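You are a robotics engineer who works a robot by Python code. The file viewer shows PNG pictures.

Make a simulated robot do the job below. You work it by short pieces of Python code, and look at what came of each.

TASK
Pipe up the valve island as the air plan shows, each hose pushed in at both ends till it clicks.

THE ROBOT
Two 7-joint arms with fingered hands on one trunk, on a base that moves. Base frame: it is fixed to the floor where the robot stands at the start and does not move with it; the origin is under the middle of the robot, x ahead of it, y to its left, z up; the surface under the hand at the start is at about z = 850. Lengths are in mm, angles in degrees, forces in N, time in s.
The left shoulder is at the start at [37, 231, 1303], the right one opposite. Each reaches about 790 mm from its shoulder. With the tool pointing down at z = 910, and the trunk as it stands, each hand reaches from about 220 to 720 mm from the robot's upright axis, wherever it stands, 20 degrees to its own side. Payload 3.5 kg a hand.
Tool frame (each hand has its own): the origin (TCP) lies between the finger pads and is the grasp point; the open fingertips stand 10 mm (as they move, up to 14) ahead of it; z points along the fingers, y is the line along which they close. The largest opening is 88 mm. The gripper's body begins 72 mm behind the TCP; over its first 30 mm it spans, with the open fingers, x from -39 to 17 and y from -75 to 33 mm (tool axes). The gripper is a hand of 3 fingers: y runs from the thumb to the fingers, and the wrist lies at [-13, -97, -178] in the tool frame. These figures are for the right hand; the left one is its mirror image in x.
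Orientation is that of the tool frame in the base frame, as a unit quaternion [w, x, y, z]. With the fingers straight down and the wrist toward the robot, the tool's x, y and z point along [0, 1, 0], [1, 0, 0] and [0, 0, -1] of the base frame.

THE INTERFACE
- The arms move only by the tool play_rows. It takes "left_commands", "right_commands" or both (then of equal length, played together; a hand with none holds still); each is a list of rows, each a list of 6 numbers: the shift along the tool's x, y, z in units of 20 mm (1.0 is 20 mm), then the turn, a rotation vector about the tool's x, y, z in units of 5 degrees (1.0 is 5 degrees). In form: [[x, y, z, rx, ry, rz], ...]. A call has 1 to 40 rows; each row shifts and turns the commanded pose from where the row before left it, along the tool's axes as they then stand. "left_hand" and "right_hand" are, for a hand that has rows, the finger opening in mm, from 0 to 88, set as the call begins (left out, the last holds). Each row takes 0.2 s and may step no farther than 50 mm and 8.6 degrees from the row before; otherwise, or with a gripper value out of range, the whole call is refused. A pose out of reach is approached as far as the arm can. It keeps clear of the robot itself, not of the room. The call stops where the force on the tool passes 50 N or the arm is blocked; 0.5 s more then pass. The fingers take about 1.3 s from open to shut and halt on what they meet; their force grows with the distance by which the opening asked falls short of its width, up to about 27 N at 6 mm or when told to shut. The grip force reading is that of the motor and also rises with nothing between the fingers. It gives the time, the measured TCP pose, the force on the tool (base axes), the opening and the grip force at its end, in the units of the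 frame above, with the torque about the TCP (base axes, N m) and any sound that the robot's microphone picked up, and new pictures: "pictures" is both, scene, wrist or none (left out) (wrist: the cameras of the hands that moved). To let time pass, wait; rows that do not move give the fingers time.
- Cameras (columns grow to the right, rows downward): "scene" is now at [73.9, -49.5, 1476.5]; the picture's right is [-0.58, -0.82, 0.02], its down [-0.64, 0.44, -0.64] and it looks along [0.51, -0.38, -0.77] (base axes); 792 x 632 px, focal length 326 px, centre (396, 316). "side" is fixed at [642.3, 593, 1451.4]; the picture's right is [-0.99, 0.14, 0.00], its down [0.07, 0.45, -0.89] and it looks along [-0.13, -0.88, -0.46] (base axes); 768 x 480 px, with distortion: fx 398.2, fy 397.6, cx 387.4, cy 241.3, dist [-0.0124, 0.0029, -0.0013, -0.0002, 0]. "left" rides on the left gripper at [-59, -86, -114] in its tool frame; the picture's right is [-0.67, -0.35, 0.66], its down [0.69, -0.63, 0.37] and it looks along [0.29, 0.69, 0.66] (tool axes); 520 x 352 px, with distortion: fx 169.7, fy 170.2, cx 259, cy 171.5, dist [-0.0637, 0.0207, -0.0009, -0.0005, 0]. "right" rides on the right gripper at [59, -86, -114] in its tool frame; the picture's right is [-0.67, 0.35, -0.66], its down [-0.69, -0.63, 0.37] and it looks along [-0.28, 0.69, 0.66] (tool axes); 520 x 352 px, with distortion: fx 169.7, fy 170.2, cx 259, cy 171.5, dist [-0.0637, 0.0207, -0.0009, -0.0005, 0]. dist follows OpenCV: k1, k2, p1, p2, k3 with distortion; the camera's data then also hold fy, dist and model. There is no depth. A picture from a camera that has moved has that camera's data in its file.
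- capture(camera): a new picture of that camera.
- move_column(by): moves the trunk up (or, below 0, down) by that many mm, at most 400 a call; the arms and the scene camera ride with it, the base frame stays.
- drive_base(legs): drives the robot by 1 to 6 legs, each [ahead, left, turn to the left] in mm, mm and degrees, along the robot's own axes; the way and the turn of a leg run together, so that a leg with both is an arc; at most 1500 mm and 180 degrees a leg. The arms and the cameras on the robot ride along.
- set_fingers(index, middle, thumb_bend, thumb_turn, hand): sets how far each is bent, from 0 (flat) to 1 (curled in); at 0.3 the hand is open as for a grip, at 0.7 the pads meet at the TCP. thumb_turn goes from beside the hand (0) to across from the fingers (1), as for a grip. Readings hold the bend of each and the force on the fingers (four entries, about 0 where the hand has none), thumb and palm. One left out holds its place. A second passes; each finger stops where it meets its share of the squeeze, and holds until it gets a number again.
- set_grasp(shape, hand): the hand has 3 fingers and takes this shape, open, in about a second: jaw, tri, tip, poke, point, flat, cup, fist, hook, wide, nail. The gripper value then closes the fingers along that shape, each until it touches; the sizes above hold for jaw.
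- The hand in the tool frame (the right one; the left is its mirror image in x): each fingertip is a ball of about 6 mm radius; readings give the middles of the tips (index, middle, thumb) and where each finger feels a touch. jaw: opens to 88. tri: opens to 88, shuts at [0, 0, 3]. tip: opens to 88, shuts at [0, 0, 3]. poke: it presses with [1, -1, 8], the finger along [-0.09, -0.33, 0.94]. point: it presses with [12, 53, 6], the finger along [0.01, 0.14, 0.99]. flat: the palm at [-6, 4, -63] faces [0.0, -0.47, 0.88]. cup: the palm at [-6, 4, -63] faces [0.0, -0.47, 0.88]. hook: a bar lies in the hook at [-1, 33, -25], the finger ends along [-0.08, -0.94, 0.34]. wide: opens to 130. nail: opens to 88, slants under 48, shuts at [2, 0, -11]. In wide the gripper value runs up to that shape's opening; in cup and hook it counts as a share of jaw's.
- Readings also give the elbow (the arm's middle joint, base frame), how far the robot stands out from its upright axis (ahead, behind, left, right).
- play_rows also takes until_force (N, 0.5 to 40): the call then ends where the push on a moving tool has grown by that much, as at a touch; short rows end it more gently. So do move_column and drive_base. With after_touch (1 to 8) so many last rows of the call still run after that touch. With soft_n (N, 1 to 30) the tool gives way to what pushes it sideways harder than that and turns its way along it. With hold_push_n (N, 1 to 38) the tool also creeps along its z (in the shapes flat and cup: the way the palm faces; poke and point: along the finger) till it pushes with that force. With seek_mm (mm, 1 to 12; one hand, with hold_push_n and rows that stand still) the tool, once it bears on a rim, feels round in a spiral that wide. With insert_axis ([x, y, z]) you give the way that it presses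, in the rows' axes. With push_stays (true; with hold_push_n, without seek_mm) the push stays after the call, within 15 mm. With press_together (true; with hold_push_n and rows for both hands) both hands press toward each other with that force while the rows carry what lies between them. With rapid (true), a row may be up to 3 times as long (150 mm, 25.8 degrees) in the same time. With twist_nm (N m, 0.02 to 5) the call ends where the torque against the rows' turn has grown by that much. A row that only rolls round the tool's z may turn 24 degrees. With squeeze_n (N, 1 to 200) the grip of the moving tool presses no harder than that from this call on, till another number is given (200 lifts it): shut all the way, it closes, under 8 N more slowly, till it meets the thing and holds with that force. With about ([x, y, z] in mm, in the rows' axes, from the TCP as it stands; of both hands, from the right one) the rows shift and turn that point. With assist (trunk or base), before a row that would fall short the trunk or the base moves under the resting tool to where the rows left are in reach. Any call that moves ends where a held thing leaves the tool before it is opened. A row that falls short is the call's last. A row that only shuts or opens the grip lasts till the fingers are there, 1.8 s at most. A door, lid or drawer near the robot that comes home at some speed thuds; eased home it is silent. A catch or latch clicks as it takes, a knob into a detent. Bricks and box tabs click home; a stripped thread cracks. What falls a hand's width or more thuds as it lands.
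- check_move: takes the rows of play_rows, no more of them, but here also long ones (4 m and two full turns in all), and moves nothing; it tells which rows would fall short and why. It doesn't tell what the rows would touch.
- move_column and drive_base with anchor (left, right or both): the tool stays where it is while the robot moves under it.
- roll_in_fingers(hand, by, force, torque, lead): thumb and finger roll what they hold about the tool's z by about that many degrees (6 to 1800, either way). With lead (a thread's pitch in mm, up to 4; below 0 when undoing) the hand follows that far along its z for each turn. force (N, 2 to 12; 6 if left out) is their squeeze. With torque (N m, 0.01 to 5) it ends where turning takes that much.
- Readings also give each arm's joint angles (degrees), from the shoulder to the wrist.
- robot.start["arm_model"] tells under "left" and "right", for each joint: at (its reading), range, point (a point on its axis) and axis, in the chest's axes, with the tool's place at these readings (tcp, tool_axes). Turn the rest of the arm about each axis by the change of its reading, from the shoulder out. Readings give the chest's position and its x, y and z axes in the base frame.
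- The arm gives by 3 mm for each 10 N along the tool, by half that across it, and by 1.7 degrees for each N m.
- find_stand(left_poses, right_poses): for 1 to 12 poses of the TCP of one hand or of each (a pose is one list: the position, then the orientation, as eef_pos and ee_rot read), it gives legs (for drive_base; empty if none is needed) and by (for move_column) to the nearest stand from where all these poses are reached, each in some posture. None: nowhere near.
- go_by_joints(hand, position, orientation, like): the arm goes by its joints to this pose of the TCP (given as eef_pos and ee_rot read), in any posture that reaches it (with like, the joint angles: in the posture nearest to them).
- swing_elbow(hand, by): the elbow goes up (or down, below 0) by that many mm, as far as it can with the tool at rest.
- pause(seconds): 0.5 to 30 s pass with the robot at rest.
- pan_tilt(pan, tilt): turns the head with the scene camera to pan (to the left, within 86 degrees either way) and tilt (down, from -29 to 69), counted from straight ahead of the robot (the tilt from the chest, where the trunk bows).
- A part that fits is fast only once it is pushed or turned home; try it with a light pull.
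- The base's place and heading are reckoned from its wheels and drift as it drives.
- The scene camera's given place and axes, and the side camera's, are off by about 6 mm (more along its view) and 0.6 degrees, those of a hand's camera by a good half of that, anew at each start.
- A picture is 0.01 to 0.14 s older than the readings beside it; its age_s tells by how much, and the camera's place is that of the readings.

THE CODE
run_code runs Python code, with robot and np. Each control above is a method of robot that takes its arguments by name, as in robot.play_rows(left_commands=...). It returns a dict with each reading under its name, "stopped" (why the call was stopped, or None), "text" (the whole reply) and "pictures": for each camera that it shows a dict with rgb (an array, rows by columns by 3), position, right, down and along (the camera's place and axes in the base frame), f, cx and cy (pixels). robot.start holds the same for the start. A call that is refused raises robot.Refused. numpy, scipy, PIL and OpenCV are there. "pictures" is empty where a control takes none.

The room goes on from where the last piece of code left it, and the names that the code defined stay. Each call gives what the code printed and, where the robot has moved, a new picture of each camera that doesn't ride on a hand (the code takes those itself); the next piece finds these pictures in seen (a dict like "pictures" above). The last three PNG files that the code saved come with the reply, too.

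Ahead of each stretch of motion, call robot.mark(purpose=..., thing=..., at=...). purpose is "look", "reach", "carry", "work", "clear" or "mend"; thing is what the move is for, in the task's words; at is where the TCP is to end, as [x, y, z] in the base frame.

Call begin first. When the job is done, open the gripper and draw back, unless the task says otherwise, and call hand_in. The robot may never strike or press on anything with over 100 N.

Request:
begin()

```text
The code runs in /workdir/runs/start0.
t: 0.0
left_eef_pos: [404.2, -34.4, 1294.6]
left_ee_rot: [0.0, 0.707, 0.707, 0.0]
left_ft_force: [-0.2, 0.2, 0.1]
left_moment: [0.0, 0.03, -0.01]
left_gripper_width: 87.7
left_grip_force: 0.1
left_shape: jaw
left_bend: [0.3, 0.3, 0.3, 0.97]
left_finger forces: [0.0, 0.0, 0.0, 0.0, 0.0, 0.1]
left_fingertips: [[-5.8, 49.6, 2.8], [8.8, 50.5, 2.5], [0.5, -50.2, 0.6]]
left_joint angles: [121.0, 39.1, -76.3, 104.6, 120.8, -107.8, 126.8]
left_elbow: [284.9, 263.7, 1470.1]
right_eef_pos: [267.9, -395.4, 982.8]
right_ee_rot: [-0.001, 0.706, 0.708, 0.0]
right_ft_force: [-0.2, 0.8, 0.1]
right_moment: [-0.02, 0.0, -0.02]
right_gripper_width: 87.8
right_grip_force: 0.0
right_shape: jaw
right_bend: [0.3, 0.3, 0.3, 0.97]
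right_finger forces: [0.0, 0.0, 0.0, 0.0, 0.1, 0.1]
right_fingertips: [[4.2, 49.6, 1.0], [-8.4, 49.9, 3.1], [0.6, -50.7, 1.1]]
right_joint angles: [-57.1, 93.8, 20.1, 137.5, 38.6, -41.4, 78.8]
right_elbow: [-33.2, -534.8, 1320.9]
trunk travel left (down, up): [-350.0, 105.0]
robot x, y, heading: [-1.6, -0.8, -0.1]
stands out: [468.0, 230.0, 319.0, 603.0]
chest position: [-19.4, -2.8, 1274.7]
chest axes: [[0.9995, 0.0001, -0.0317], [0.0, 1.0, 0.0016], [0.0317, -0.0016, 0.9995]]
head pan, tilt: [-35.2, 49.0]
at 0 s; pictures: scene, side
```

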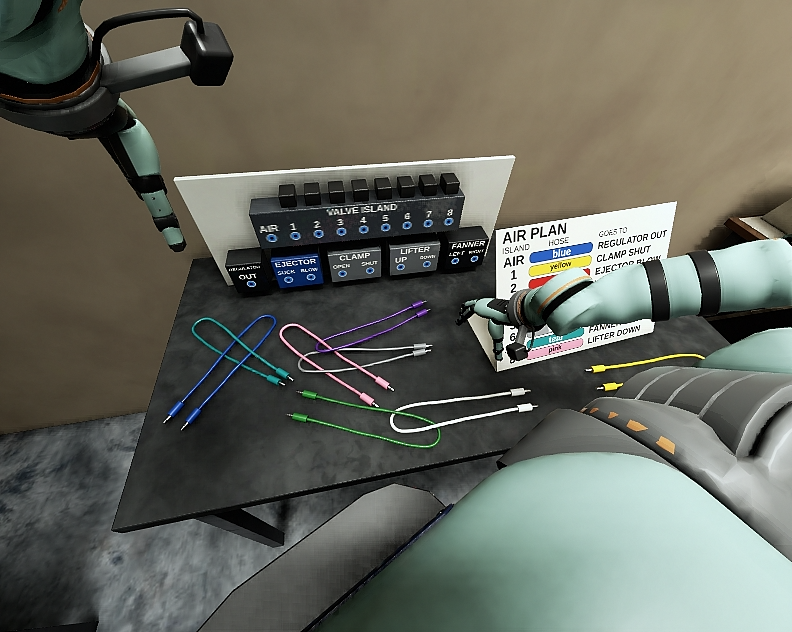

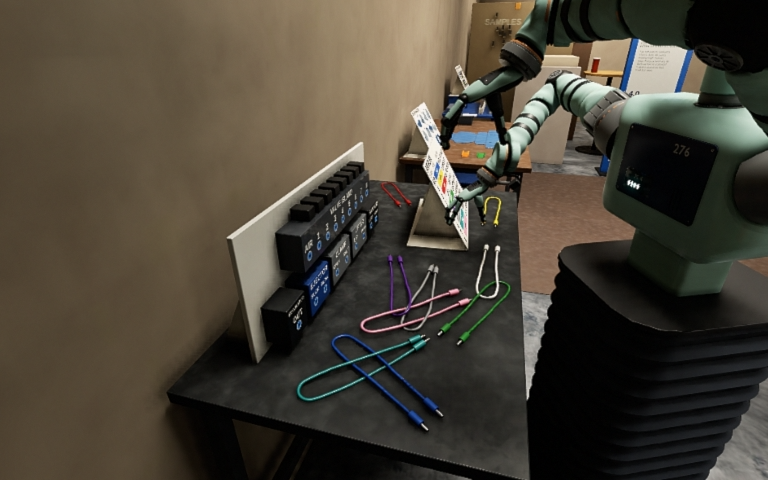

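```python
import numpy as np, cv2, json
from PIL import Image
print(robot.start.keys())
print({k:(v if k!='pictures' else None) for k,v in robot.start.items() if k not in('text',)})
P={}
for c in ['scene','side','left','right']:
    r=robot.capture(camera=c)
    print(r.keys())
    P[c]=r['pictures'][c]
    print(c,{k:v for k,v in P[c].items() if k!='rgb'})
def save(name,img,box=None,s=1):
    im=Image.fromarray(img)
    if box: im=im.crop(box)
    if s!=1: im=im.resize((int(im.width*s),int(im.height*s)),Image.LANCZOS)
    im.save(name)
save('a.png',P['scene']['rgb'],(460,180,740,400),4)
save('b.png',P['left']['rgb'],None,2)
save('c.png',P['right']['rgb'],None,2)
```

```text
dict_keys(['stopped', 'text', 't', 'left_eef_pos', 'left_ee_rot', 'left_ft_force', 'left_moment', 'left_gripper_width', 'left_grip_force', 'left_shape', 'left_bend', 'left_finger forces', 'left_fingertips', 'left_joint angles', 'left_elbow', 'right_eef_pos', 'right_ee_rot', 'right_ft_force', 'right_moment', 'right_gripper_width', 'right_grip_force', 'right_shape', 'right_bend', 'right_finger forces', 'right_fingertips', 'right_joint angles', 'right_elbow', 'trunk travel left (down, up)', 'robot x, y, heading', 'stands out', 'chest position', 'chest axes', 'head pan, tilt', 'pictures', 'arm_model'])
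{'stopped': None, 't': 0.0, 'left_eef_pos': [404.2, -34.4, 1294.6], 'left_ee_rot': [0.0, 0.707, 0.707, 0.0], 'left_ft_force': [-0.2, 0.2, 0.1], 'left_moment': [0.0, 0.03, -0.01], 'left_gripper_width': 87.7, 'left_grip_force': 0.1, 'left_shape': 'jaw', 'left_bend': [0.3, 0.3, 0.3, 0.97], 'left_finger forces': [0.0, 0.0, 0.0, 0.0, 0.0, 0.1], 'left_fingertips': [[-5.8, 49.6, 2.8], [8.8, 50.5, 2.5], [0.5, -50.2, 0.6]], 'left_joint angles': [121.0, 39.1, -76.3, 104.6, 120.8, -107.8, 126.8], 'left_elbow': [284.9, 263.7, 1470.1], 'right_eef_pos': [267.9, -395.4, 982.8], 'right_ee_rot': [-0.001, 0.706, 0.708, 0.0], 'right_ft_force': [-0.2, 0.8, 0.1], 'right_moment': [-0.02, 0.0, -0.02], 'right_gripper_width': 87.8, 'right_grip_force': 0.0, 'right_shape': 'jaw', 'right_bend': [0.3, 0.3, 0.3, 0.97], 'right_finger forces': [0.0, 0.0, 0.0, 0.0, 0.1, 0.1], 'right_fingertips': [[4.2, 49.6, 1.0], [-8.4, 49.9, 3.1], [0.6, -50.7, 1.1]], 'right_joint angles': [-57.1, 93.8, 20.1, 137.5, 38.6, -41.4, 78.8], 'right_elbow': [-33.2, -534.8, 1320.9], 'trunk travel left (down, up)': [-350.0, 105.0], 'robot x, y, heading': [-1.6, -0.8, -0.1], 'stands out': [468.0, 230.0, 319.0, 603.0], 'chest position': [-19.4, -2.8, 1274.7], 'chest axes': [[0.9995, 0.0001, -0.0317], [0.0, 1.0, 0.0016], [0.0317, -0.0016, 0.9995]], 'head pan, tilt': [-35.2, 49.0], 'pictures': None, 'arm_model': {'left': {'at': [121.03, 39.06, -76.29, 104.55, 120.82, -107.8, 126.76], 'range': [[-66.0, 170.0], [-23.0, 147.0], [-147.0, 147.0], [2.0, 144.0], [-164.0, 164.0], [-164.0, 164.0], [-172.0, 172.0]], 'point': [[38.5, 175.0, 0.9], [55.5, 233.6, 29.6], [127.3, 253.0, 80.9], [300.2, 270.2, 203.7], [322.2, 177.8, 216.8], [318.7, -16.5, 209.4], [353.2, -16.6, 166.5]], 'axis': [[0.0003, -0.9558, -0.294], [-0.5165, -0.2519, 0.8184],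 [-0.7945, -0.2154, -0.5677], [0.5774, 0.0211, -0.8162], [0.0179, 0.9991, 0.0385], [-0.8542, 0.5178, -0.0474], [-0.6274, 0.0022, 0.7787]], 'slides': [False, False, False, False, False, False, False], 'tcp': [421.3, -29.7, 34.8], 'tool_axes': [[-0.0004, 1.0, -0.0032], [0.9995, 0.0005, 0.0324], [0.0324, -0.0032, -0.9995]]}, 'right': {'at': [-57.05, 93.75, 20.11, 137.55, 38.59, -41.44, 78.81], 'range': [[-66.0, 170.0], [-23.0, 147.0], [-147.0, 147.0], [2.0, 144.0], [-164.0, 164.0], [-164.0, 164.0], [-172.0, 172.0]], 'point': [[38.5, -171.0, 1.4], [21.8, -235.7, 10.2], [4.1, -323.0, 25.4], [-14.2, -534.0, 44.8], [61.0, -509.0, -9.3], [192.9, -404.0, -106.1], [227.4, -404.1, -149.0]], 'axis': [[-0.0004, -0.9549, 0.297], [-0.5448, 0.2493, 0.8006], [-0.1953, -0.9663, 0.168], [0.5785, 0.0248, 0.8153], [0.6786, 0.5399, -0.498], [0.9754, -0.1675, 0.1432], [0.6268, -0.002, -0.7792]], 'slides': [False, False, False, False, False, False, False], 'tcp': [295.4, -391.8, -280.8], 'tool_axes': [[-0.0002, 1.0, -0.0027], [0.9995, 0.0003, 0.0317], [0.0317, -0.0027, -0.9995]]}}}
dict_keys(['stopped', 'text', 'taken', 'pictures'])
scene {'position': array([  73.9,  -49.5, 1476.5]), 'right': array([-0.5767, -0.8168,  0.017 ]), 'down': array([-0.6371,  0.4366, -0.6352]), 'along': array([ 0.5114, -0.3772, -0.7721]), 'f': 325.5, 'cx': 396.0, 'cy': 316.0, 'age_s': 0.021}
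dict_keys(['stopped', 'text', 'taken', 'pictures'])
side {'position': array([ 642.3,  593. , 1451.4]), 'right': array([-0.9896,  0.144 ,  0.    ]), 'down': array([ 0.0655,  0.4505, -0.8904]), 'along': array([-0.1282, -0.8811, -0.4552]), 'f': 398.2, 'cx': 387.4, 'cy': 241.3, 'fy': 397.6, 'dist': array([-0.0124,  0.0029, -0.0013, -0.0002,  0.    ]), 'model': 'radial', 'age_s': 0.096}
dict_keys(['stopped', 'text', 'taken', 'pictures'])
left {'position': array([ 319.4,  -92.3, 1409.5]), 'right': array([-0.3478, -0.6701, -0.6558]), 'down': array([-0.6301,  0.685 , -0.3657]), 'along': array([ 0.6943,  0.286 , -0.6605]), 'f': 169.7, 'cx': 259.0, 'cy': 171.5, 'fy': 170.2, 'dist': array([-0.0637,  0.0207, -0.0009, -0.0005,  0.    ]), 'model': 'radial', 'age_s': 0.041}
dict_keys(['stopped', 'text', 'taken', 'pictures'])
right {'position': array([ 183.2, -337.1, 1095.8]), 'right': array([ 0.3482, -0.6698,  0.6558]), 'down': array([-0.6295, -0.6854, -0.3658]), 'along': array([ 0.6945, -0.2854, -0.6604]), 'f': 169.7, 'cx': 259.0, 'cy': 171.5, 'fy': 170.2, 'dist': array([-0.0637,  0.0207, -0.0009, -0.0005,  0.    ]), 'model': 'radial', 'age_s': 0.032}
at 0 s; pictures: a.png, b.png, c.png
```

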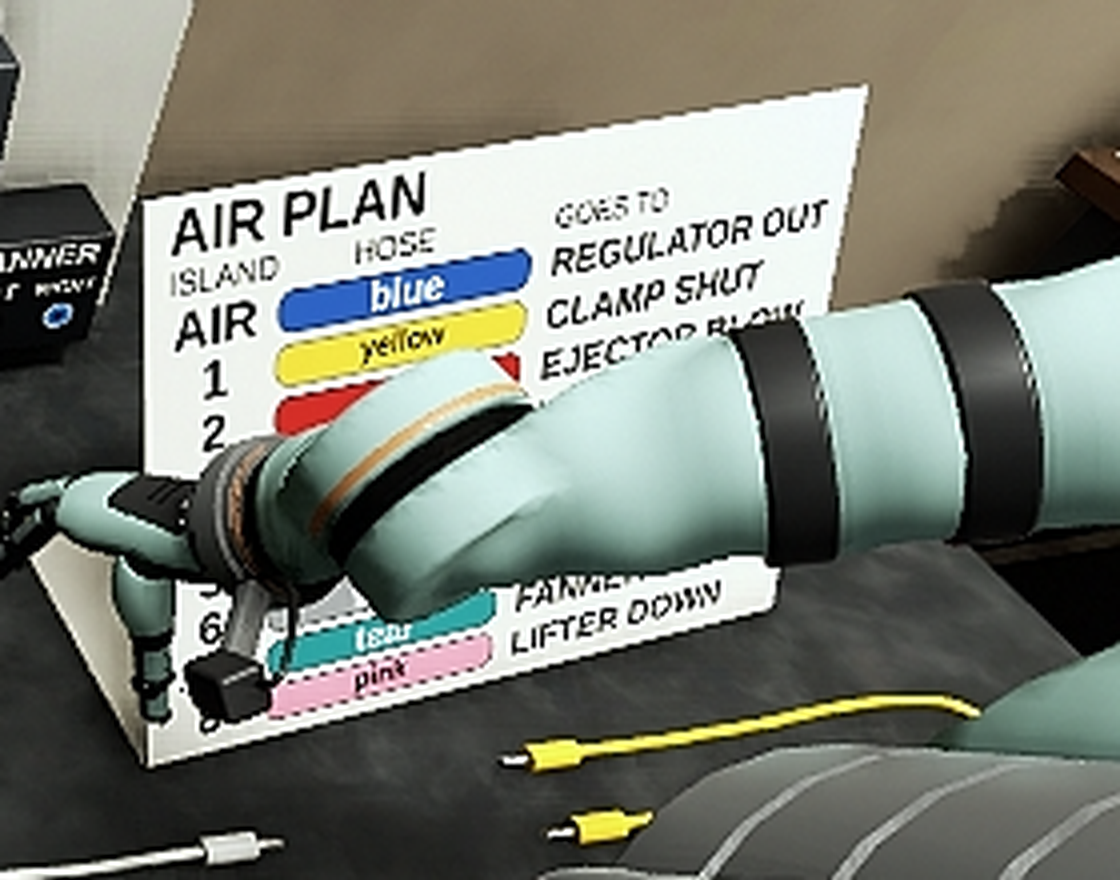

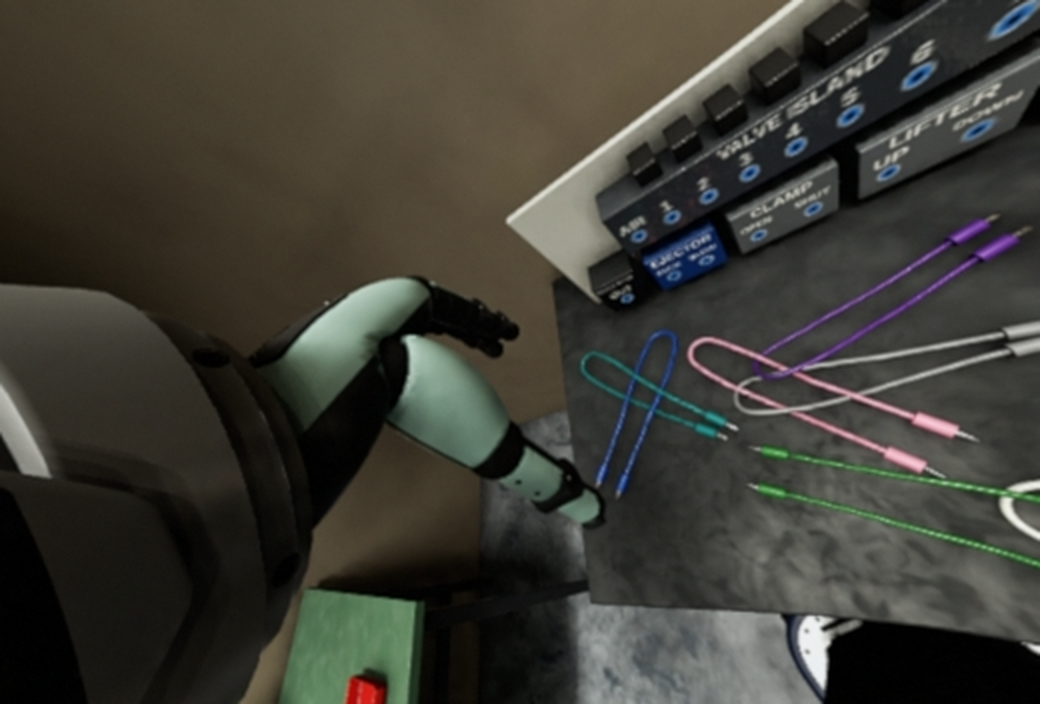

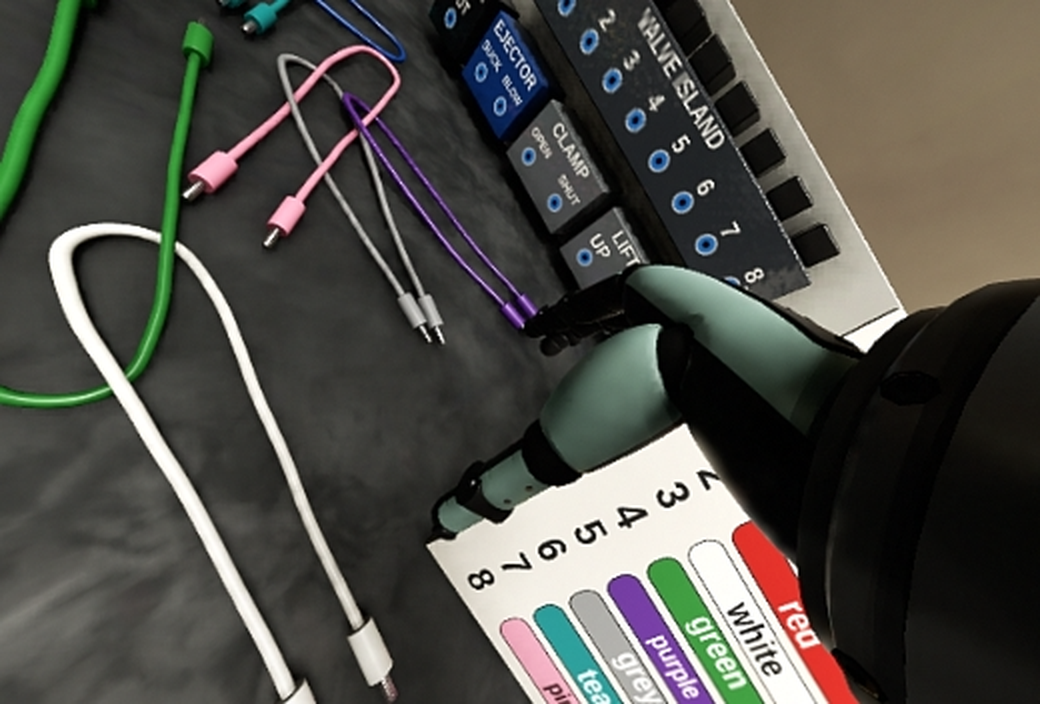

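```python
save('a.png',P['scene']['rgb'],(160,140,540,320),3.5)
save('b.png',P['scene']['rgb'],(140,280,560,470),3.2)
save('c.png',P['side']['rgb'],(200,80,560,460),3)
```

```text
at 0 s; pictures: a.png, b.png, c.png
```

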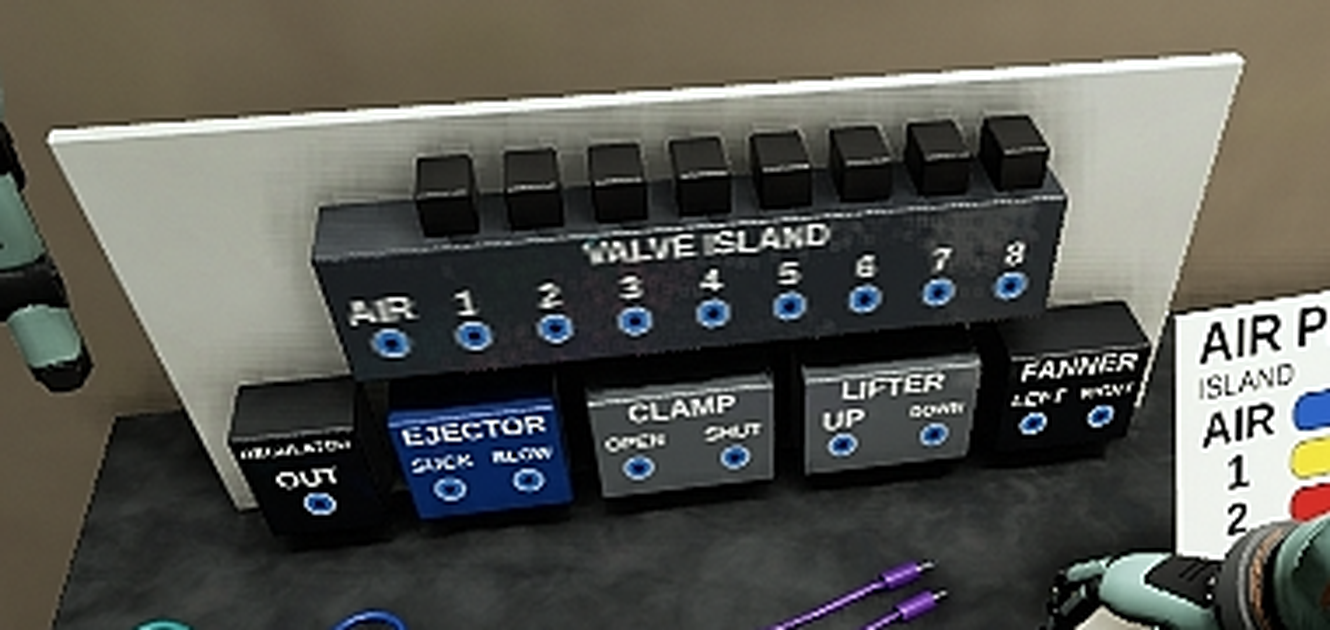

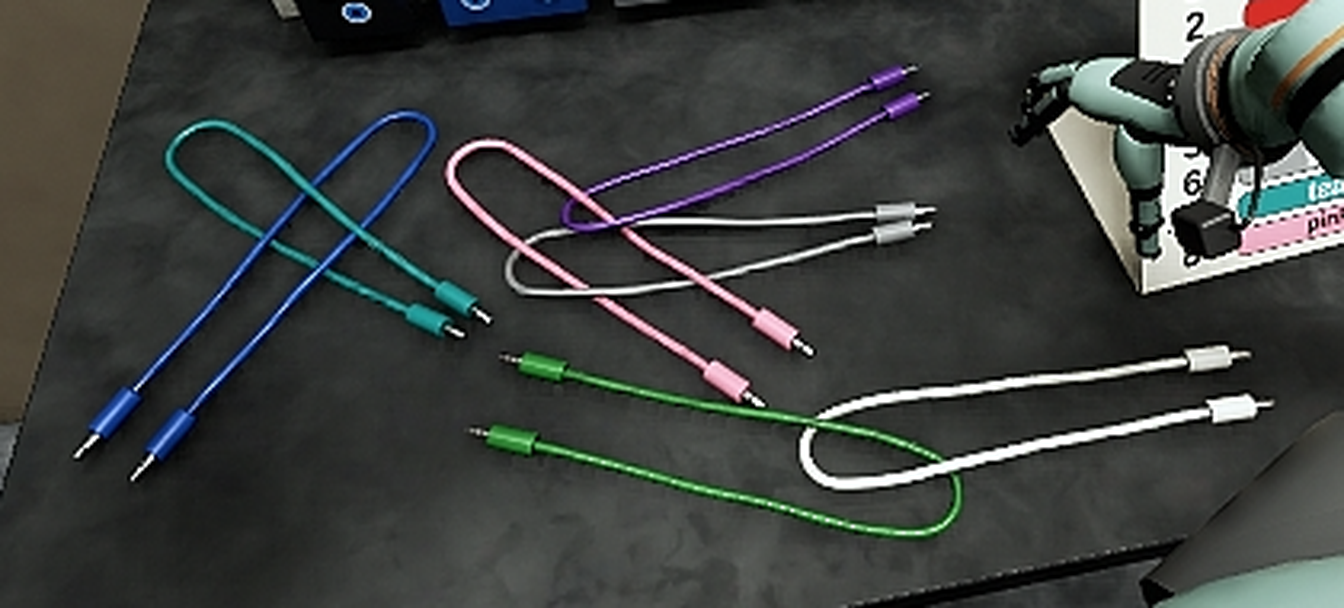

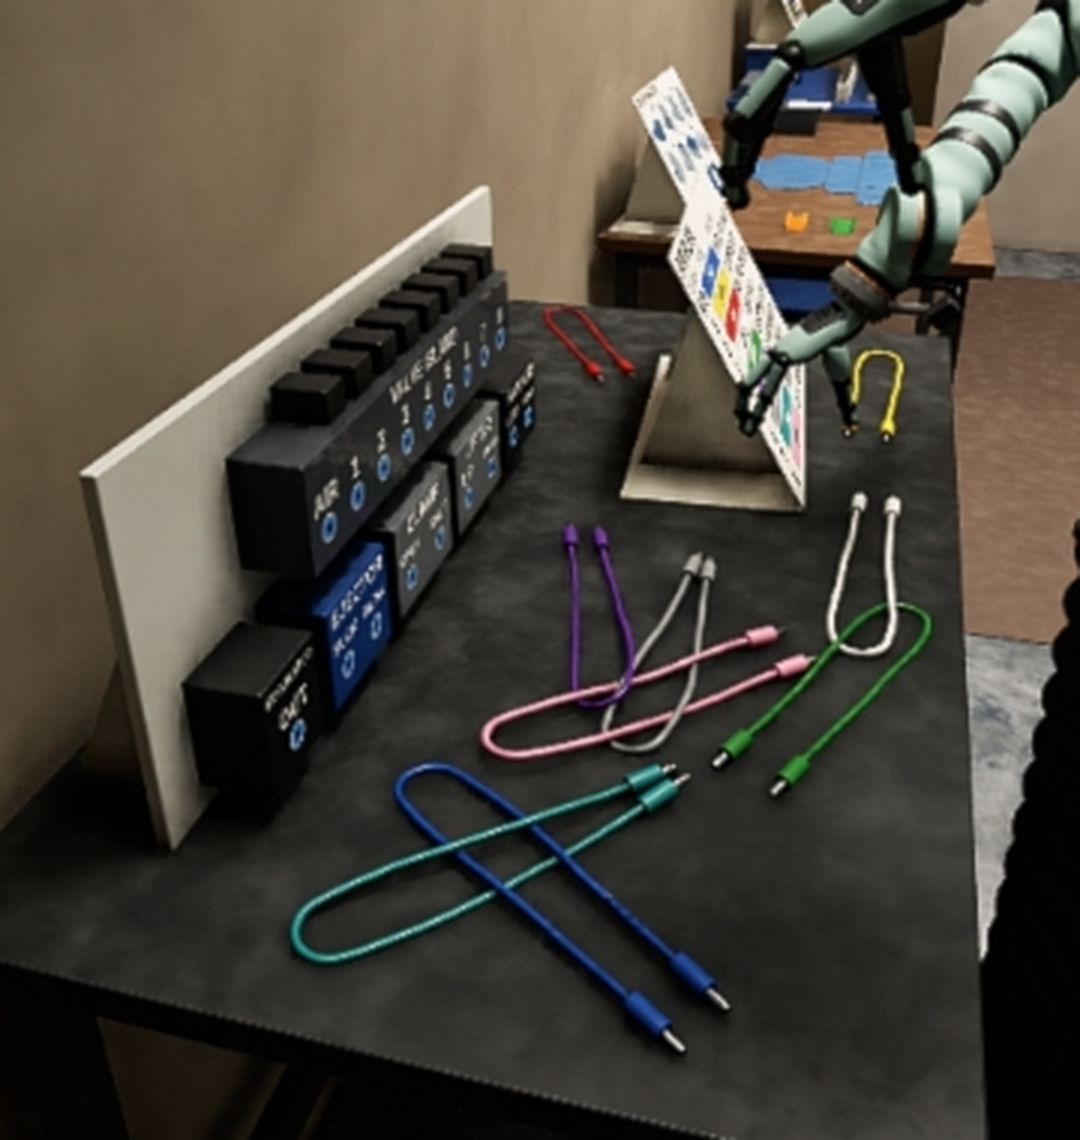

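```python
from scipy.spatial.transform import Rotation as Rot
from scipy.optimize import least_squares
np.set_printoptions(precision=1,suppress=True,linewidth=160)
def camK(c):
    return np.array([[c['f'],0,c['cx']],[0,c.get('fy',c['f']),c['cy']],[0,0,1.]]), np.array(c.get('dist',np.zeros(5)),float)
def camR(c):
    R=np.array([c['right'],c['down'],c['along']],float)
    U,_,Vt=np.linalg.svd(R); return U@Vt
def ray(c,u,v):
    K,d=camK(c)
    p=cv2.undistortPointsIter(np.array([[[u,v]]],float),K,d,None,None,(3,100,1e-9))[0,0]
    r=camR(c).T@np.array([p[0],p[1],1.]); return r/np.linalg.norm(r)
def proj(c,X):
    X=np.atleast_2d(np.array(X,float)); K,d=camK(c)
    q=(X-c['position'])@camR(c).T
    x=q[:,0]/q[:,2]; y=q[:,1]/q[:,2]; r2=x*x+y*y
    k=1+d[0]*r2+d[1]*r2**2+d[4]*r2**3
    xd=x*k+2*d[2]*x*y+d[3]*(r2+2*x*x); yd=y*k+d[2]*(r2+2*y*y)+2*d[3]*x*y
    return np.c_[K[0,0]*xd+K[0,2],K[1,1]*yd+K[1,2]]
def onz(c,u,v,z):
    r=ray(c,u,v); return c['position']+r*(z-c['position'][2])/r[2]
def tri(obs):
    A=np.zeros((3,3));b=np.zeros(3)
    for c,u,v in obs:
        r=ray(c,u,v); M=np.eye(3)-np.outer(r,r); A+=M; b+=M@c['position']
    X=np.linalg.solve(A,b)
    return X,[np.round(proj(c,X)[0]-[u,v],1).tolist() for c,u,v in obs]
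P0=dict(P)
sc=lambda x,y:(160+x/3.5-.5+.5/3.5,140+y/3.5-.5+.5/3.5)
sb=lambda x,y:(140+x/3.2-.5+.5/3.2,280+y/3.2-.5+.5/3.2)
sd=lambda x,y:(200+x/3-.5+.5/3,80+y/3-.5+.5/3)
h2=lambda x,y:(x/2-.25,y/2-.25)
obs={'AIR':dict(scene=sc(391,343),side=sd(329,528),left=h2(639,236)),
'1':dict(scene=sc(474,335),side=sd(357,496),left=h2(672,217),right=h2(566,5)),
'2':dict(scene=sc(555,328),side=sd(383,467),left=h2(709,196),right=h2(589,42)),
'3':dict(scene=sc(635,321),side=sd(407,440),left=h2(750,173),right=h2(612,81)),
'4':dict(scene=sc(713,313),side=sd(429,416),left=h2(796,146),right=h2(635,120)),
'5':dict(scene=sc(790,305),side=sd(449,394),left=h2(850,116),right=h2(659,161)),
'6':dict(scene=sc(864,298),side=sd(467,374),left=h2(918,76),right=h2(682,202)),
'7':dict(scene=sc(938,291),side=sd(484,355),left=h2(1015,17),right=h2(706,244)),
'8':dict(scene=sc(1010,285),side=sd(500,337)),
'OUT':dict(scene=sc(319,503),side=sd(297,734),left=h2(626,299),right=h2(450,18)),
'SUCK':dict(scene=sc(450,489),side=sd(348,663),left=h2(674,275),right=h2(481,72)),
'BLOW':dict(scene=sc(529,480),side=sd(377,625),left=h2(706,260),right=h2(500,106)),
'OPEN':dict(scene=sc(638,467),side=sd(411,576),left=h2(759,235),right=h2(528,156)),
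'SHUT':dict(scene=sc(735,457),side=sd(440,538),left=h2(813,209),right=h2(554,203)),
'UP':dict(scene=sc(842,444),side=sd(468,497),left=h2(888,172),right=h2(584,257)),
'DOWN':dict(scene=sc(934,434),side=sd(491,467),left=h2(979,129)),
'LEFT':dict(scene=sc(1032,423),side=sd(513,435)),
'RIGHT':dict(scene=sc(1100,415),side=sd(528,416)),
}
port0={}
for k,o in obs.items():
    X,e=tri([(P0[c],*uv) for c,uv in o.items()]); port0[k]=X; print(k,X,e)
hobs={'blueA':dict(scene=sb(113,411),side=sd(647,1014)),
'blueB':dict(scene=sb(170,434),side=sd(692,973)),
'tealA':dict(scene=sb(455,298),side=sd(645,778)),
'tealB':dict(scene=sb(426,319),side=sd(658,795),right=h2(261,17)),
'pinkA':dict(scene=sb(775,328),side=sd(762,635),right=h2(286,216),left=h2(935,424)),
'pinkB':dict(scene=sb(727,380),side=sd(793,667),right=h2(212,171),left=h2(905,460)),
'greenA':dict(scene=sb(543,366),side=sd(736,744),right=h2(198,42),left=h2(773,453)),
'greenB':dict(scene=sb(512,439),side=sd(793,772),left=h2(770,490)),
'purpleA':dict(scene=sb(886,77),side=sd(571,538),left=h2(970,231)),
'purpleB':dict(scene=sb(903,104),side=sd(600,540),left=h2(997,247)),
'greyA':dict(scene=sb(895,212),side=sd(692,567),right=h2(429,310)),
'greyB':dict(scene=sb(895,232),side=sd(709,571),right=h2(412,310)),
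'whiteA':dict(scene=sb(1208,358),side=sd(859,503),right=h2(370,652)),
'whiteB':dict(scene=sb(1233,408),side=sd(892,507))}
for k,o in hobs.items():
    X,e=tri([(P0[c],*uv) for c,uv in o.items()]); print(k,X,e)
```

```text
AIR [ 699.3 -173.7 1031.6] [[2.4, 0.4], [0.8, 0.5], [-2.1, -0.1]]
1 [ 679.8 -220.1 1031. ] [[2.3, 0.2], [0.8, 0.9], [-1.9, -0.2], [0.0, -0.5]]
2 [ 659.  -265.7 1031.7] [[2.1, -0.3], [1.0, 0.9], [-2.2, -0.3], [-0.3, -0.2]]
3 [ 638.3 -311.5 1031.9] [[1.9, -0.7], [1.2, 1.2], [-2.1, -0.5], [-0.4, -0.3]]
4 [ 618.1 -357.  1032.3] [[1.7, -0.8], [1.2, 1.2], [-2.2, -0.3], [-0.3, -0.3]]
5 [ 597.8 -403.  1032.2] [[1.5, -0.8], [1.2, 1.3], [-2.1, -1.1], [-0.7, -0.4]]
6 [ 577.9 -448.6 1032. ] [[1.5, -1.0], [1.3, 1.4], [-2.6, -0.8], [-0.7, -0.4]]
7 [ 557.9 -494.9 1032.3] [[1.4, -1.4], [1.3, 1.3], [-3.3, -0.4], [-0.9, -0.4]]
8 [ 539.3 -538.  1033.5] [[0.2, -2.3], [0.9, 1.5]]
OUT [731.7 -99.7 906.7] [[2.8, 0.3], [0.4, 0.7], [-1.4, 0.0], [0.0, -0.7]]
SUCK [ 696.3 -181.3  906.8] [[2.6, -0.5], [0.7, 0.7], [-1.8, 0.4], [0.0, -0.3]]
BLOW [ 673.8 -230.5  906.9] [[2.2, -0.5], [0.6, 0.8], [-1.5, 0.2], [-0.1, -0.5]]
OPEN [ 642.8 -301.8  906.6] [[2.2, -0.6], [1.1, 1.1], [-2.0, -0.0], [-0.0, -0.5]]
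SHUT [ 614.4 -366.2  905.8] [[1.9, -1.0], [1.0, 1.1], [-1.8, -0.1], [-0.3, -0.5]]
UP [ 582.5 -439.6  906.5] [[1.8, -1.3], [1.2, 1.4], [-2.0, -0.1], [-0.1, -0.6]]
DOWN [ 553.3 -502.   907.4] [[1.2, -1.5], [1.4, 1.2], [-3.6, 0.5]]
LEFT [ 524.2 -570.2  909. ] [[0.2, -2.3], [1.1, 1.6]]
RIGHT [ 502.1 -620.3  908.2] [[0.2, -2.3], [1.0, 1.5]]
blueA [527.3 138.6 873.1] [[0.1, -0.4], [0.4, 0.3]]
blueB [494.3 114.3 872.2] [[0.2, -0.8], [0.7, 0.5]]
tealA [486.4 -60.4 870.3] [[0.1, -0.8], [0.6, 0.5]]
tealB [486.9 -50.  859.4] [[5.7, -2.5], [-3.2, 2.0], [-8.8, -9.0]]
pinkA [ 348.9 -228.1  865.2] [[3.1, -1.5], [0.3, 1.3], [0.3, -2.4], [-1.6, 0.9]]
pinkB [ 336.1 -182.6  863.4] [[3.0, -1.1], [0.2, 1.1], [0.7, -2.3], [-1.5, 0.9]]
greenA [409.8 -92.  864.3] [[3.2, -1.0], [0.4, 1.3], [0.1, -2.5], [-1.3, 0.5]]
greenB [377.8 -55.7 866.8] [[2.8, -1.9], [0.2, 0.3], [-1.9, 1.3]]
purpleA [ 483.3 -419.9  865.8] [[1.7, -1.4], [1.3, 0.7], [-4.2, 0.7]]
purpleB [ 455.1 -413.4  864.5] [[1.2, -1.4], [1.4, 0.9], [-3.5, 0.1]]
greyA [ 379.6 -347.4  863.7] [[1.5, -1.6], [1.0, 1.6], [0.3, -1.6]]
greyB [ 365.9 -337.   864.5] [[1.6, -1.7], [0.9, 1.6], [0.1, -1.7]]
whiteA [ 175.3 -444.7  866.7] [[1.9, -2.7], [1.7, 1.1], [-0.1, -4.8]]
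whiteB [ 146.1 -428.1  868.2] [[-0.1, -3.4], [1.7, 1.3]]
at 0 s; pictures: none, as the robot has not moved
```

```python
import time, os
print(os.cpu_count())
pts=np.array([port0[k] for k in ['1','2','3','4','5','6','7','OUT','SUCK','BLOW','OPEN','SHUT','UP']])
c=pts[:,:2].mean(0); _,_,Vt=np.linalg.svd(pts[:,:2]-c); vv=Vt[0]*np.sign(Vt[0][1]); uu=np.array([vv[1],-vv[0]])
print(uu,np.degrees(np.arctan2(uu[1],uu[0])))
RT=np.array([[uu[0],vv[0],0],[uu[1],vv[1],0],[0,0,1]])
toT=lambda X:np.array(X)@RT
for k in port0: print(k,toT(port0[k]))
for k,o in hobs.items():
    X,e=tri([(P0[c],*uv) for c,uv in o.items()]); print(k,toT(X))
ZT=857
print('table corners scene',[toT(onz(P0['scene'],*p,ZT)) for p in [(111,529),(193,259),(500,452),(300,491),(703,317)]])
print('table side',[toT(onz(P0['side'],*p,ZT)) for p in [(168,393),(527,478),(521,300),(517,192),(370,180)]])
print('stand',[toT(onz(P0['side'],*sd(*p),ZT)) for p in [(805,508),(622,497),(662,355)]], toT(onz(P0['scene'],497,371,ZT)), toT(onz(P0['scene'],654,333,ZT)))
X,e=tri([(P0['scene'],496,230),(P0['side'],*sd(668,258))]);print('plan top left',toT(X),e)
X,e=tri([(P0['scene'],677,201),(P0['side'],*sd(705,178))]);print('plan top right',toT(X),e)
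X,e=tri([(P0['scene'],*sc(50,135)),(P0['side'],*sd(92,476))]);print('board top left',toT(X),e)
X,e=tri([(P0['scene'],*sc(1243,62)),(P0['side'],*sd(488,188))]);print('board top right',toT(X),e)
X,e=tri([(P0['scene'],*sc(312,260)),(P0['side'],*sd(304,469))]);print('island top left front',toT(X),e)
print('red',[toT(onz(P0['side'],*sd(*p),ZT+8)) for p in [(594,371),(627,367),(560,308)]])
print('yellow',[toT(onz(P0['side'],*sd(*p),ZT+8)) for p in [(850,425),(887,432),(878,351)]], [toT(onz(P0['scene'],*p,ZT+8)) for p in [(599,369),(611,386)]])
# top view
def topview(c,z=ZT+4,ur=(200,850),vr=(-1150,500),s=0.8):
    us=np.arange(ur[1],ur[0],-1/s); vs=np.arange(vr[1],vr[0],-1/s)
    U,V=np.meshgrid(us,vs,indexing='ij')
    X=np.c_[U.ravel(),V.ravel(),np.full(U.size,z)]@RT.T
    q=(X-c['position'])@camR(c).T
    p=proj(c,X); p[(q[:,2]<10)|(np.hypot(q[:,0],q[:,1])>2.4*q[:,2])]=-5
    p=p.reshape(*U.shape,2).astype(np.float32)
    im=cv2.remap(c['rgb'],p[...,0],p[...,1],cv2.INTER_CUBIC)
    im=np.ascontiguousarray(im)
    for u in range(int(np.ceil(ur[0]/100))*100,int(ur[1]),100):
        y=int((ur[1]-u)*s); cv2.line(im,(0,y),(12,y),(255,255,0),1); cv2.putText(im,str(u),(14,y+4),0,0.4,(255,255,0),1)
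    for v in range(int(np.ceil(vr[0]/100))*100,int(vr[1]),100):
        x=int((vr[1]-v)*s); cv2.line(im,(x,0),(x,12),(255,255,0),1); cv2.putText(im,str(v),(x-14,24),0,0.4,(255,255,0),1)
    return im
save('a.png',np.vstack([topview(P0['scene']),topview(P0['side'])]))
```

```text
2
[ 0.9 -0.4] -23.80647098509573
AIR [ 709.9  123.3 1031.6]
1 [ 710.8   73.  1031. ]
2 [ 710.2   22.9 1031.7]
3 [ 709.8  -27.4 1031.9]
4 [ 709.6  -77.2 1032.3]
5 [ 709.6 -127.4 1032.2]
6 [ 709.8 -177.1 1032. ]
7 [ 710.2 -227.6 1032.3]
8 [ 710.5 -274.5 1033.5]
OUT [709.7 204.1 906.7]
SUCK [710.2 115.2 906.8]
BLOW [709.5  61.1 906.9]
OPEN [709.9 -16.7 906.6]
SHUT [709.9 -87.  905.8]
UP [ 710.4 -167.   906.5]
DOWN [ 708.8 -235.9  907.4]
LEFT [ 709.7 -310.1  909. ]
RIGHT [ 709.8 -364.8  908.2]
blueA [426.5 339.7 873.1]
blueB [406.2 304.1 872.2]
tealA [469.4 141.1 870.3]
tealB [465.7 150.8 859.4]
pinkA [411.3 -67.9 865.2]
pinkB [381.2 -31.4 863.4]
greenA [412.1  81.2 864.3]
greenB [368.1 101.6 866.8]
purpleA [ 611.6 -189.1  865.8]
purpleB [ 583.2 -194.5  864.5]
greyA [ 487.5 -164.7  863.7]
greyB [ 470.8 -160.6  864.5]
whiteA [ 339.9 -336.2  866.7]
whiteB [ 306.5 -332.7  868.2]
table corners scene [array([240.4, 403.1, 857. ]), array([896.2, 397.5, 857. ]), array([ 231.5, -251. ,  857. ]), array([237.3, 110.2, 857. ]), array([ 439.9, -883.8,  857. ])]
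table side [array([889. , 398.6, 857. ]), array([243.1, 387.8, 857. ]), array([243.3, -92.1, 857. ]), array([ 243.9, -921.2,  857. ]), array([ 907.6, -906.3,  857. ])]
stand [array([ 399.7, -334.9,  857. ]), array([ 591.2, -307.8,  857. ]), array([ 633.5, -737.5,  857. ])] [ 392.6 -312.2  857. ] [ 419.  -725.9  857. ]
plan top left [ 548.5 -303.9 1119.5] [[0.3, -2.8], [0.8, 1.5]]
plan top right [ 586.7 -735.8 1105.1] [[-0.1, 0.3], [-0.1, -0.1]]
board top left [ 773.6  284.6 1146.1] [[0.2, 1.2], [-0.6, -1.1]]
board top right [ 776.1 -438.8 1140.8] [[0.5, -2.9], [0.7, 1.7]]
island top left front [ 708.9  155.1 1095.6] [[0.0, 0.1], [-0.0, -0.1]]
red [array([ 704.9, -634.3,  865. ]), array([ 666. , -660.1,  865. ]), array([ 818.2, -871.4,  865. ])]
yellow [array([ 366.8, -546.9,  865. ]), array([ 323.4, -538. ,  865. ]), array([ 344.8, -812. ,  865. ])] [array([ 351.4, -529.2,  865. ]), array([ 309.8, -530.1,  865. ])]
at 0 s; pictures: a.png
```

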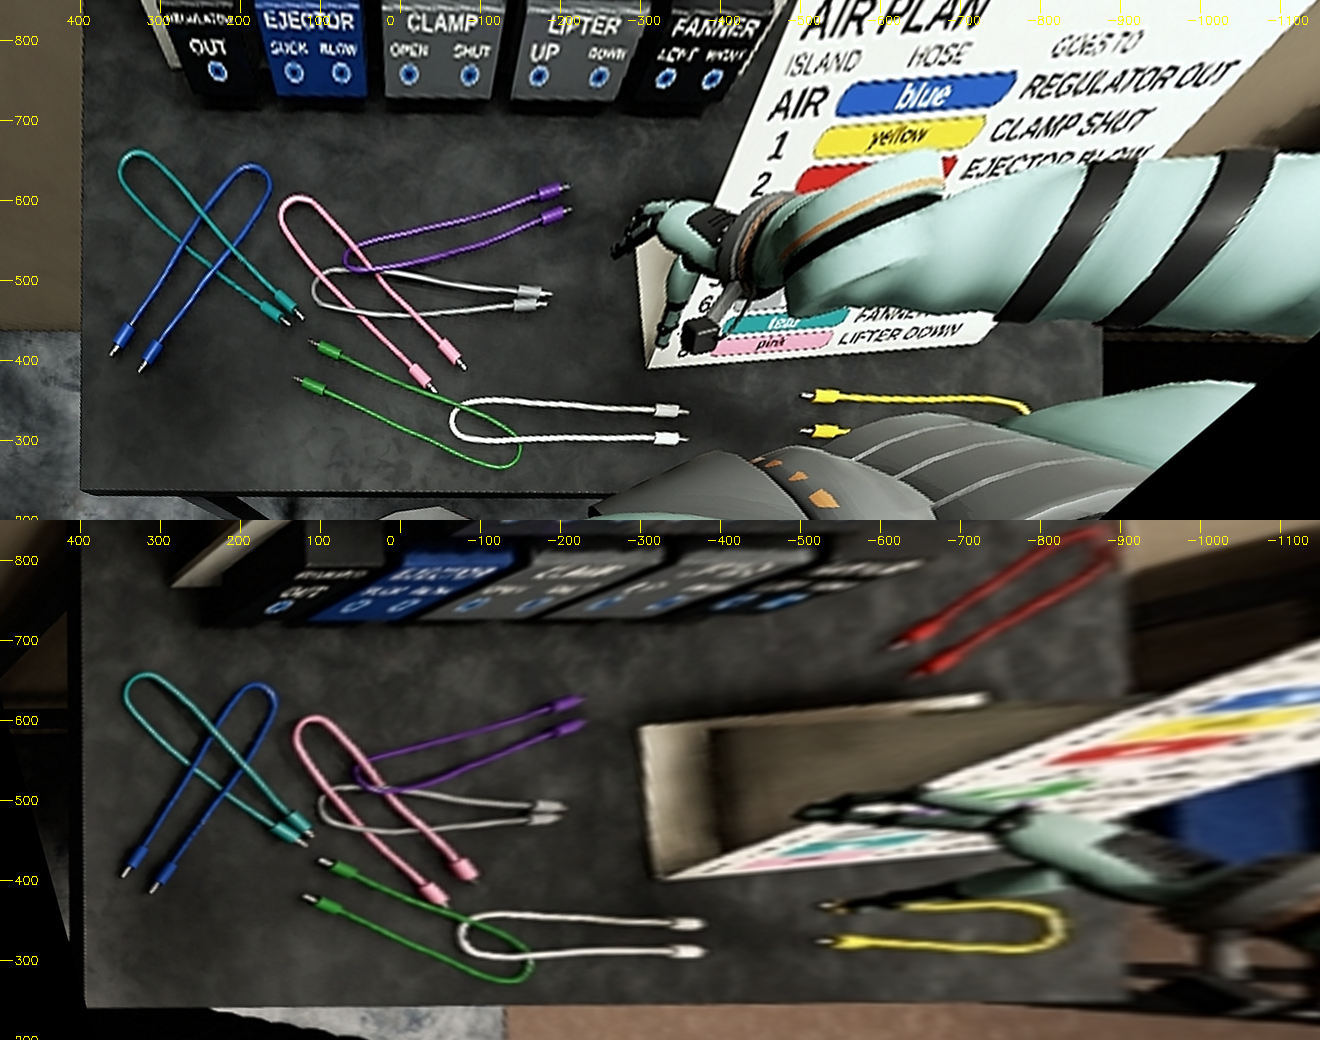

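```python
AM=robot.start['arm_model']
def rodr(a,t):
    K=np.array([[0,-a[2],a[1]],[a[2],0,-a[0]],[-a[1],a[0],0]]); return np.eye(3)+np.sin(t)*K+(1-np.cos(t))*K@K
ARM={}
for h in AM:
    m=AM[h]; ax=np.array(m['axis']); ax/=np.linalg.norm(ax,axis=1)[:,None]
    R=np.array(m['tool_axes']).T; U,_,Vt=np.linalg.svd(R)
    ARM[h]=dict(q0=np.array(m['at']),ax=ax,pt=np.array(m['point']),tcp=np.array(m['tcp']),R=U@Vt,lim=np.array(m['range']))
def fk(h,q):
    m=ARM[h]; R=np.eye(3); p=np.zeros(3); pts=[];axs=[]
    for i in range(7):
        pts.append(R@m['pt'][i]+p); axs.append(R@m['ax'][i])
        Ri=rodr(m['ax'][i],np.radians(q[i]-m['q0'][i]))
        p=R@(m['pt'][i]-Ri@m['pt'][i])+p; R=R@Ri
    return R@m['tcp']+p,R@m['R'],np.array(pts),np.array(axs)
for h in ARM:
    p,R,pts,axs=fk(h,np.zeros(7)); print(h,p); print(np.round(R,2).tolist()); print(pts); print(np.round(axs,2).tolist())
    p,R,pts,axs=fk(h,ARM[h]['q0']); print('in tool',(pts-p)@R); print(np.round(axs@R,2).tolist())
r=robot.check_move(right_commands=[[0,10,0,0,0,0]]); print(r)
r=robot.check_move(right_commands=[[0,30,0,0,0,0]]); print(r)
save('a.png',P0['scene']['rgb'],(0,0,280,280),4)
save('b.png',P0['side']['rgb'],(390,90,530,270),7)
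save('c.png',P0['side']['rgb'],(430,0,768,480),2.5)
```

```text
left [   9.9  228.3 -786.5]
[[0.0, 0.8, -0.6], [1.0, -0.0, -0.0], [-0.0, -0.6, -0.8]]
[[  38.5  175.     0.9]
 [  38.5  242.4    0.9]
 [  38.6  242.2  -89.5]
 [  67.7  241.9 -300.2]
 [  38.9  241.7 -391.7]
 [  39.3  241.4 -586.2]
 [  39.3  241.2 -641.2]]
[[0.0, -0.96, -0.29], [1.0, -0.0, 0.0], [-0.0, 0.0, 1.0], [-0.0, -1.0, 0.0], [-0.0, 0.0, 1.0], [-0.0, -0.87, 0.5], [-0.0, 0.0, 1.0]]
in tool [[ 205.  -383.6   20.8]
 [ 263.5 -365.6   -7.5]
 [ 282.7 -292.2  -56.5]
 [ 299.4 -115.4 -173.7]
 [ 207.   -93.  -185.8]
 [  12.7  -96.9 -177.9]
 [  12.7  -63.8 -133.9]]
[[-0.95, -0.01, 0.3], [-0.25, -0.49, -0.83], [-0.21, -0.81, 0.54], [0.02, 0.55, 0.83], [1.0, 0.02, -0.04], [0.52, -0.86, 0.02], [-0.0, -0.6, -0.8]]
right [   9.7 -226.9 -785.8]
[[-0.0, 0.8, -0.6], [1.0, -0.0, -0.0], [-0.0, -0.6, -0.8]]
[[  38.5 -171.     1.4]
 [  38.5 -238.4    1.6]
 [  38.5 -238.5  -88.8]
 [  67.6 -238.8 -299.5]
 [  38.8 -239.  -391. ]
 [  39.  -239.2 -585.4]
 [  39.1 -239.3 -640.4]]
[[-0.0, -0.95, 0.3], [-1.0, 0.0, -0.0], [0.0, -0.0, -1.0], [-0.0, -1.0, 0.0], [0.0, -0.0, -1.0], [0.0, -0.87, -0.5], [0.0, -0.0, -1.0]]
in tool [[ 220.1 -247.8 -290.8]
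 [ 155.4 -264.2 -299.9]
 [  68.  -281.4 -315.5]
 [-143.  -299.2 -334.9]
 [-117.9 -225.7 -278.5]
 [ -12.7  -96.9 -177.8]
 [ -12.6  -63.8 -133.9]]
[[-0.96, 0.01, -0.29], [0.25, -0.52, -0.82], [-0.97, -0.19, -0.17], [0.02, 0.6, -0.8], [0.54, 0.66, 0.52], [-0.17, 0.98, -0.11], [-0.0, 0.6, 0.8]]
{'stopped': None, 'text': 'every row is in reach\nright fingertips at the last pose, as now bent (base frame): [[516.0, -389.0, 982.0], [517.0, -403.0, 981.0], [417.0, -394.0, 983.0]]', 'every row is in reach': '', 'right fingertips at the last pose, as now bent (base frame)': [[516.0, -389.0, 982.0], [517.0, -403.0, 981.0], [417.0, -394.0, 983.0]], 'pictures': {}}
{'stopped': None, 'text': 'right hand would fall short: row 1 (row 1: the arm is stretched; short by 181.0 mm and 0.0 degrees; no clear posture reaches the last pose from here; it does with the base 200.0 mm ahead and 0.0 to the left and the trunk moved by -150.0; with assist the robot looks for a place from which the rows are in reach)\nright fingertips at the last pose, as now bent (base frame): [[916.0, -389.0, 982.0], [917.0, -403.0, 981.0], [817.0, -394.0, 983.0]]', 'right hand would fall short': 'row 1 (row 1: the arm is stretched; short by 181.0 mm and 0.0 degrees; no clear posture reaches the last pose from here; it does with the base 200.0 mm ahead and 0.0 to the left and the trunk moved by -150.0; with assist the robot looks for a place from which the rows are in reach)', 'right fingertips at the last pose, as now bent (base frame)': [[916.0, -389.0, 982.0], [917.0, -403.0, 981.0], [817.0, -394.0, 983.0]], 'pictures': {}}
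at 0 s; pictures: scene, side, a.png, b.png, c.png
```

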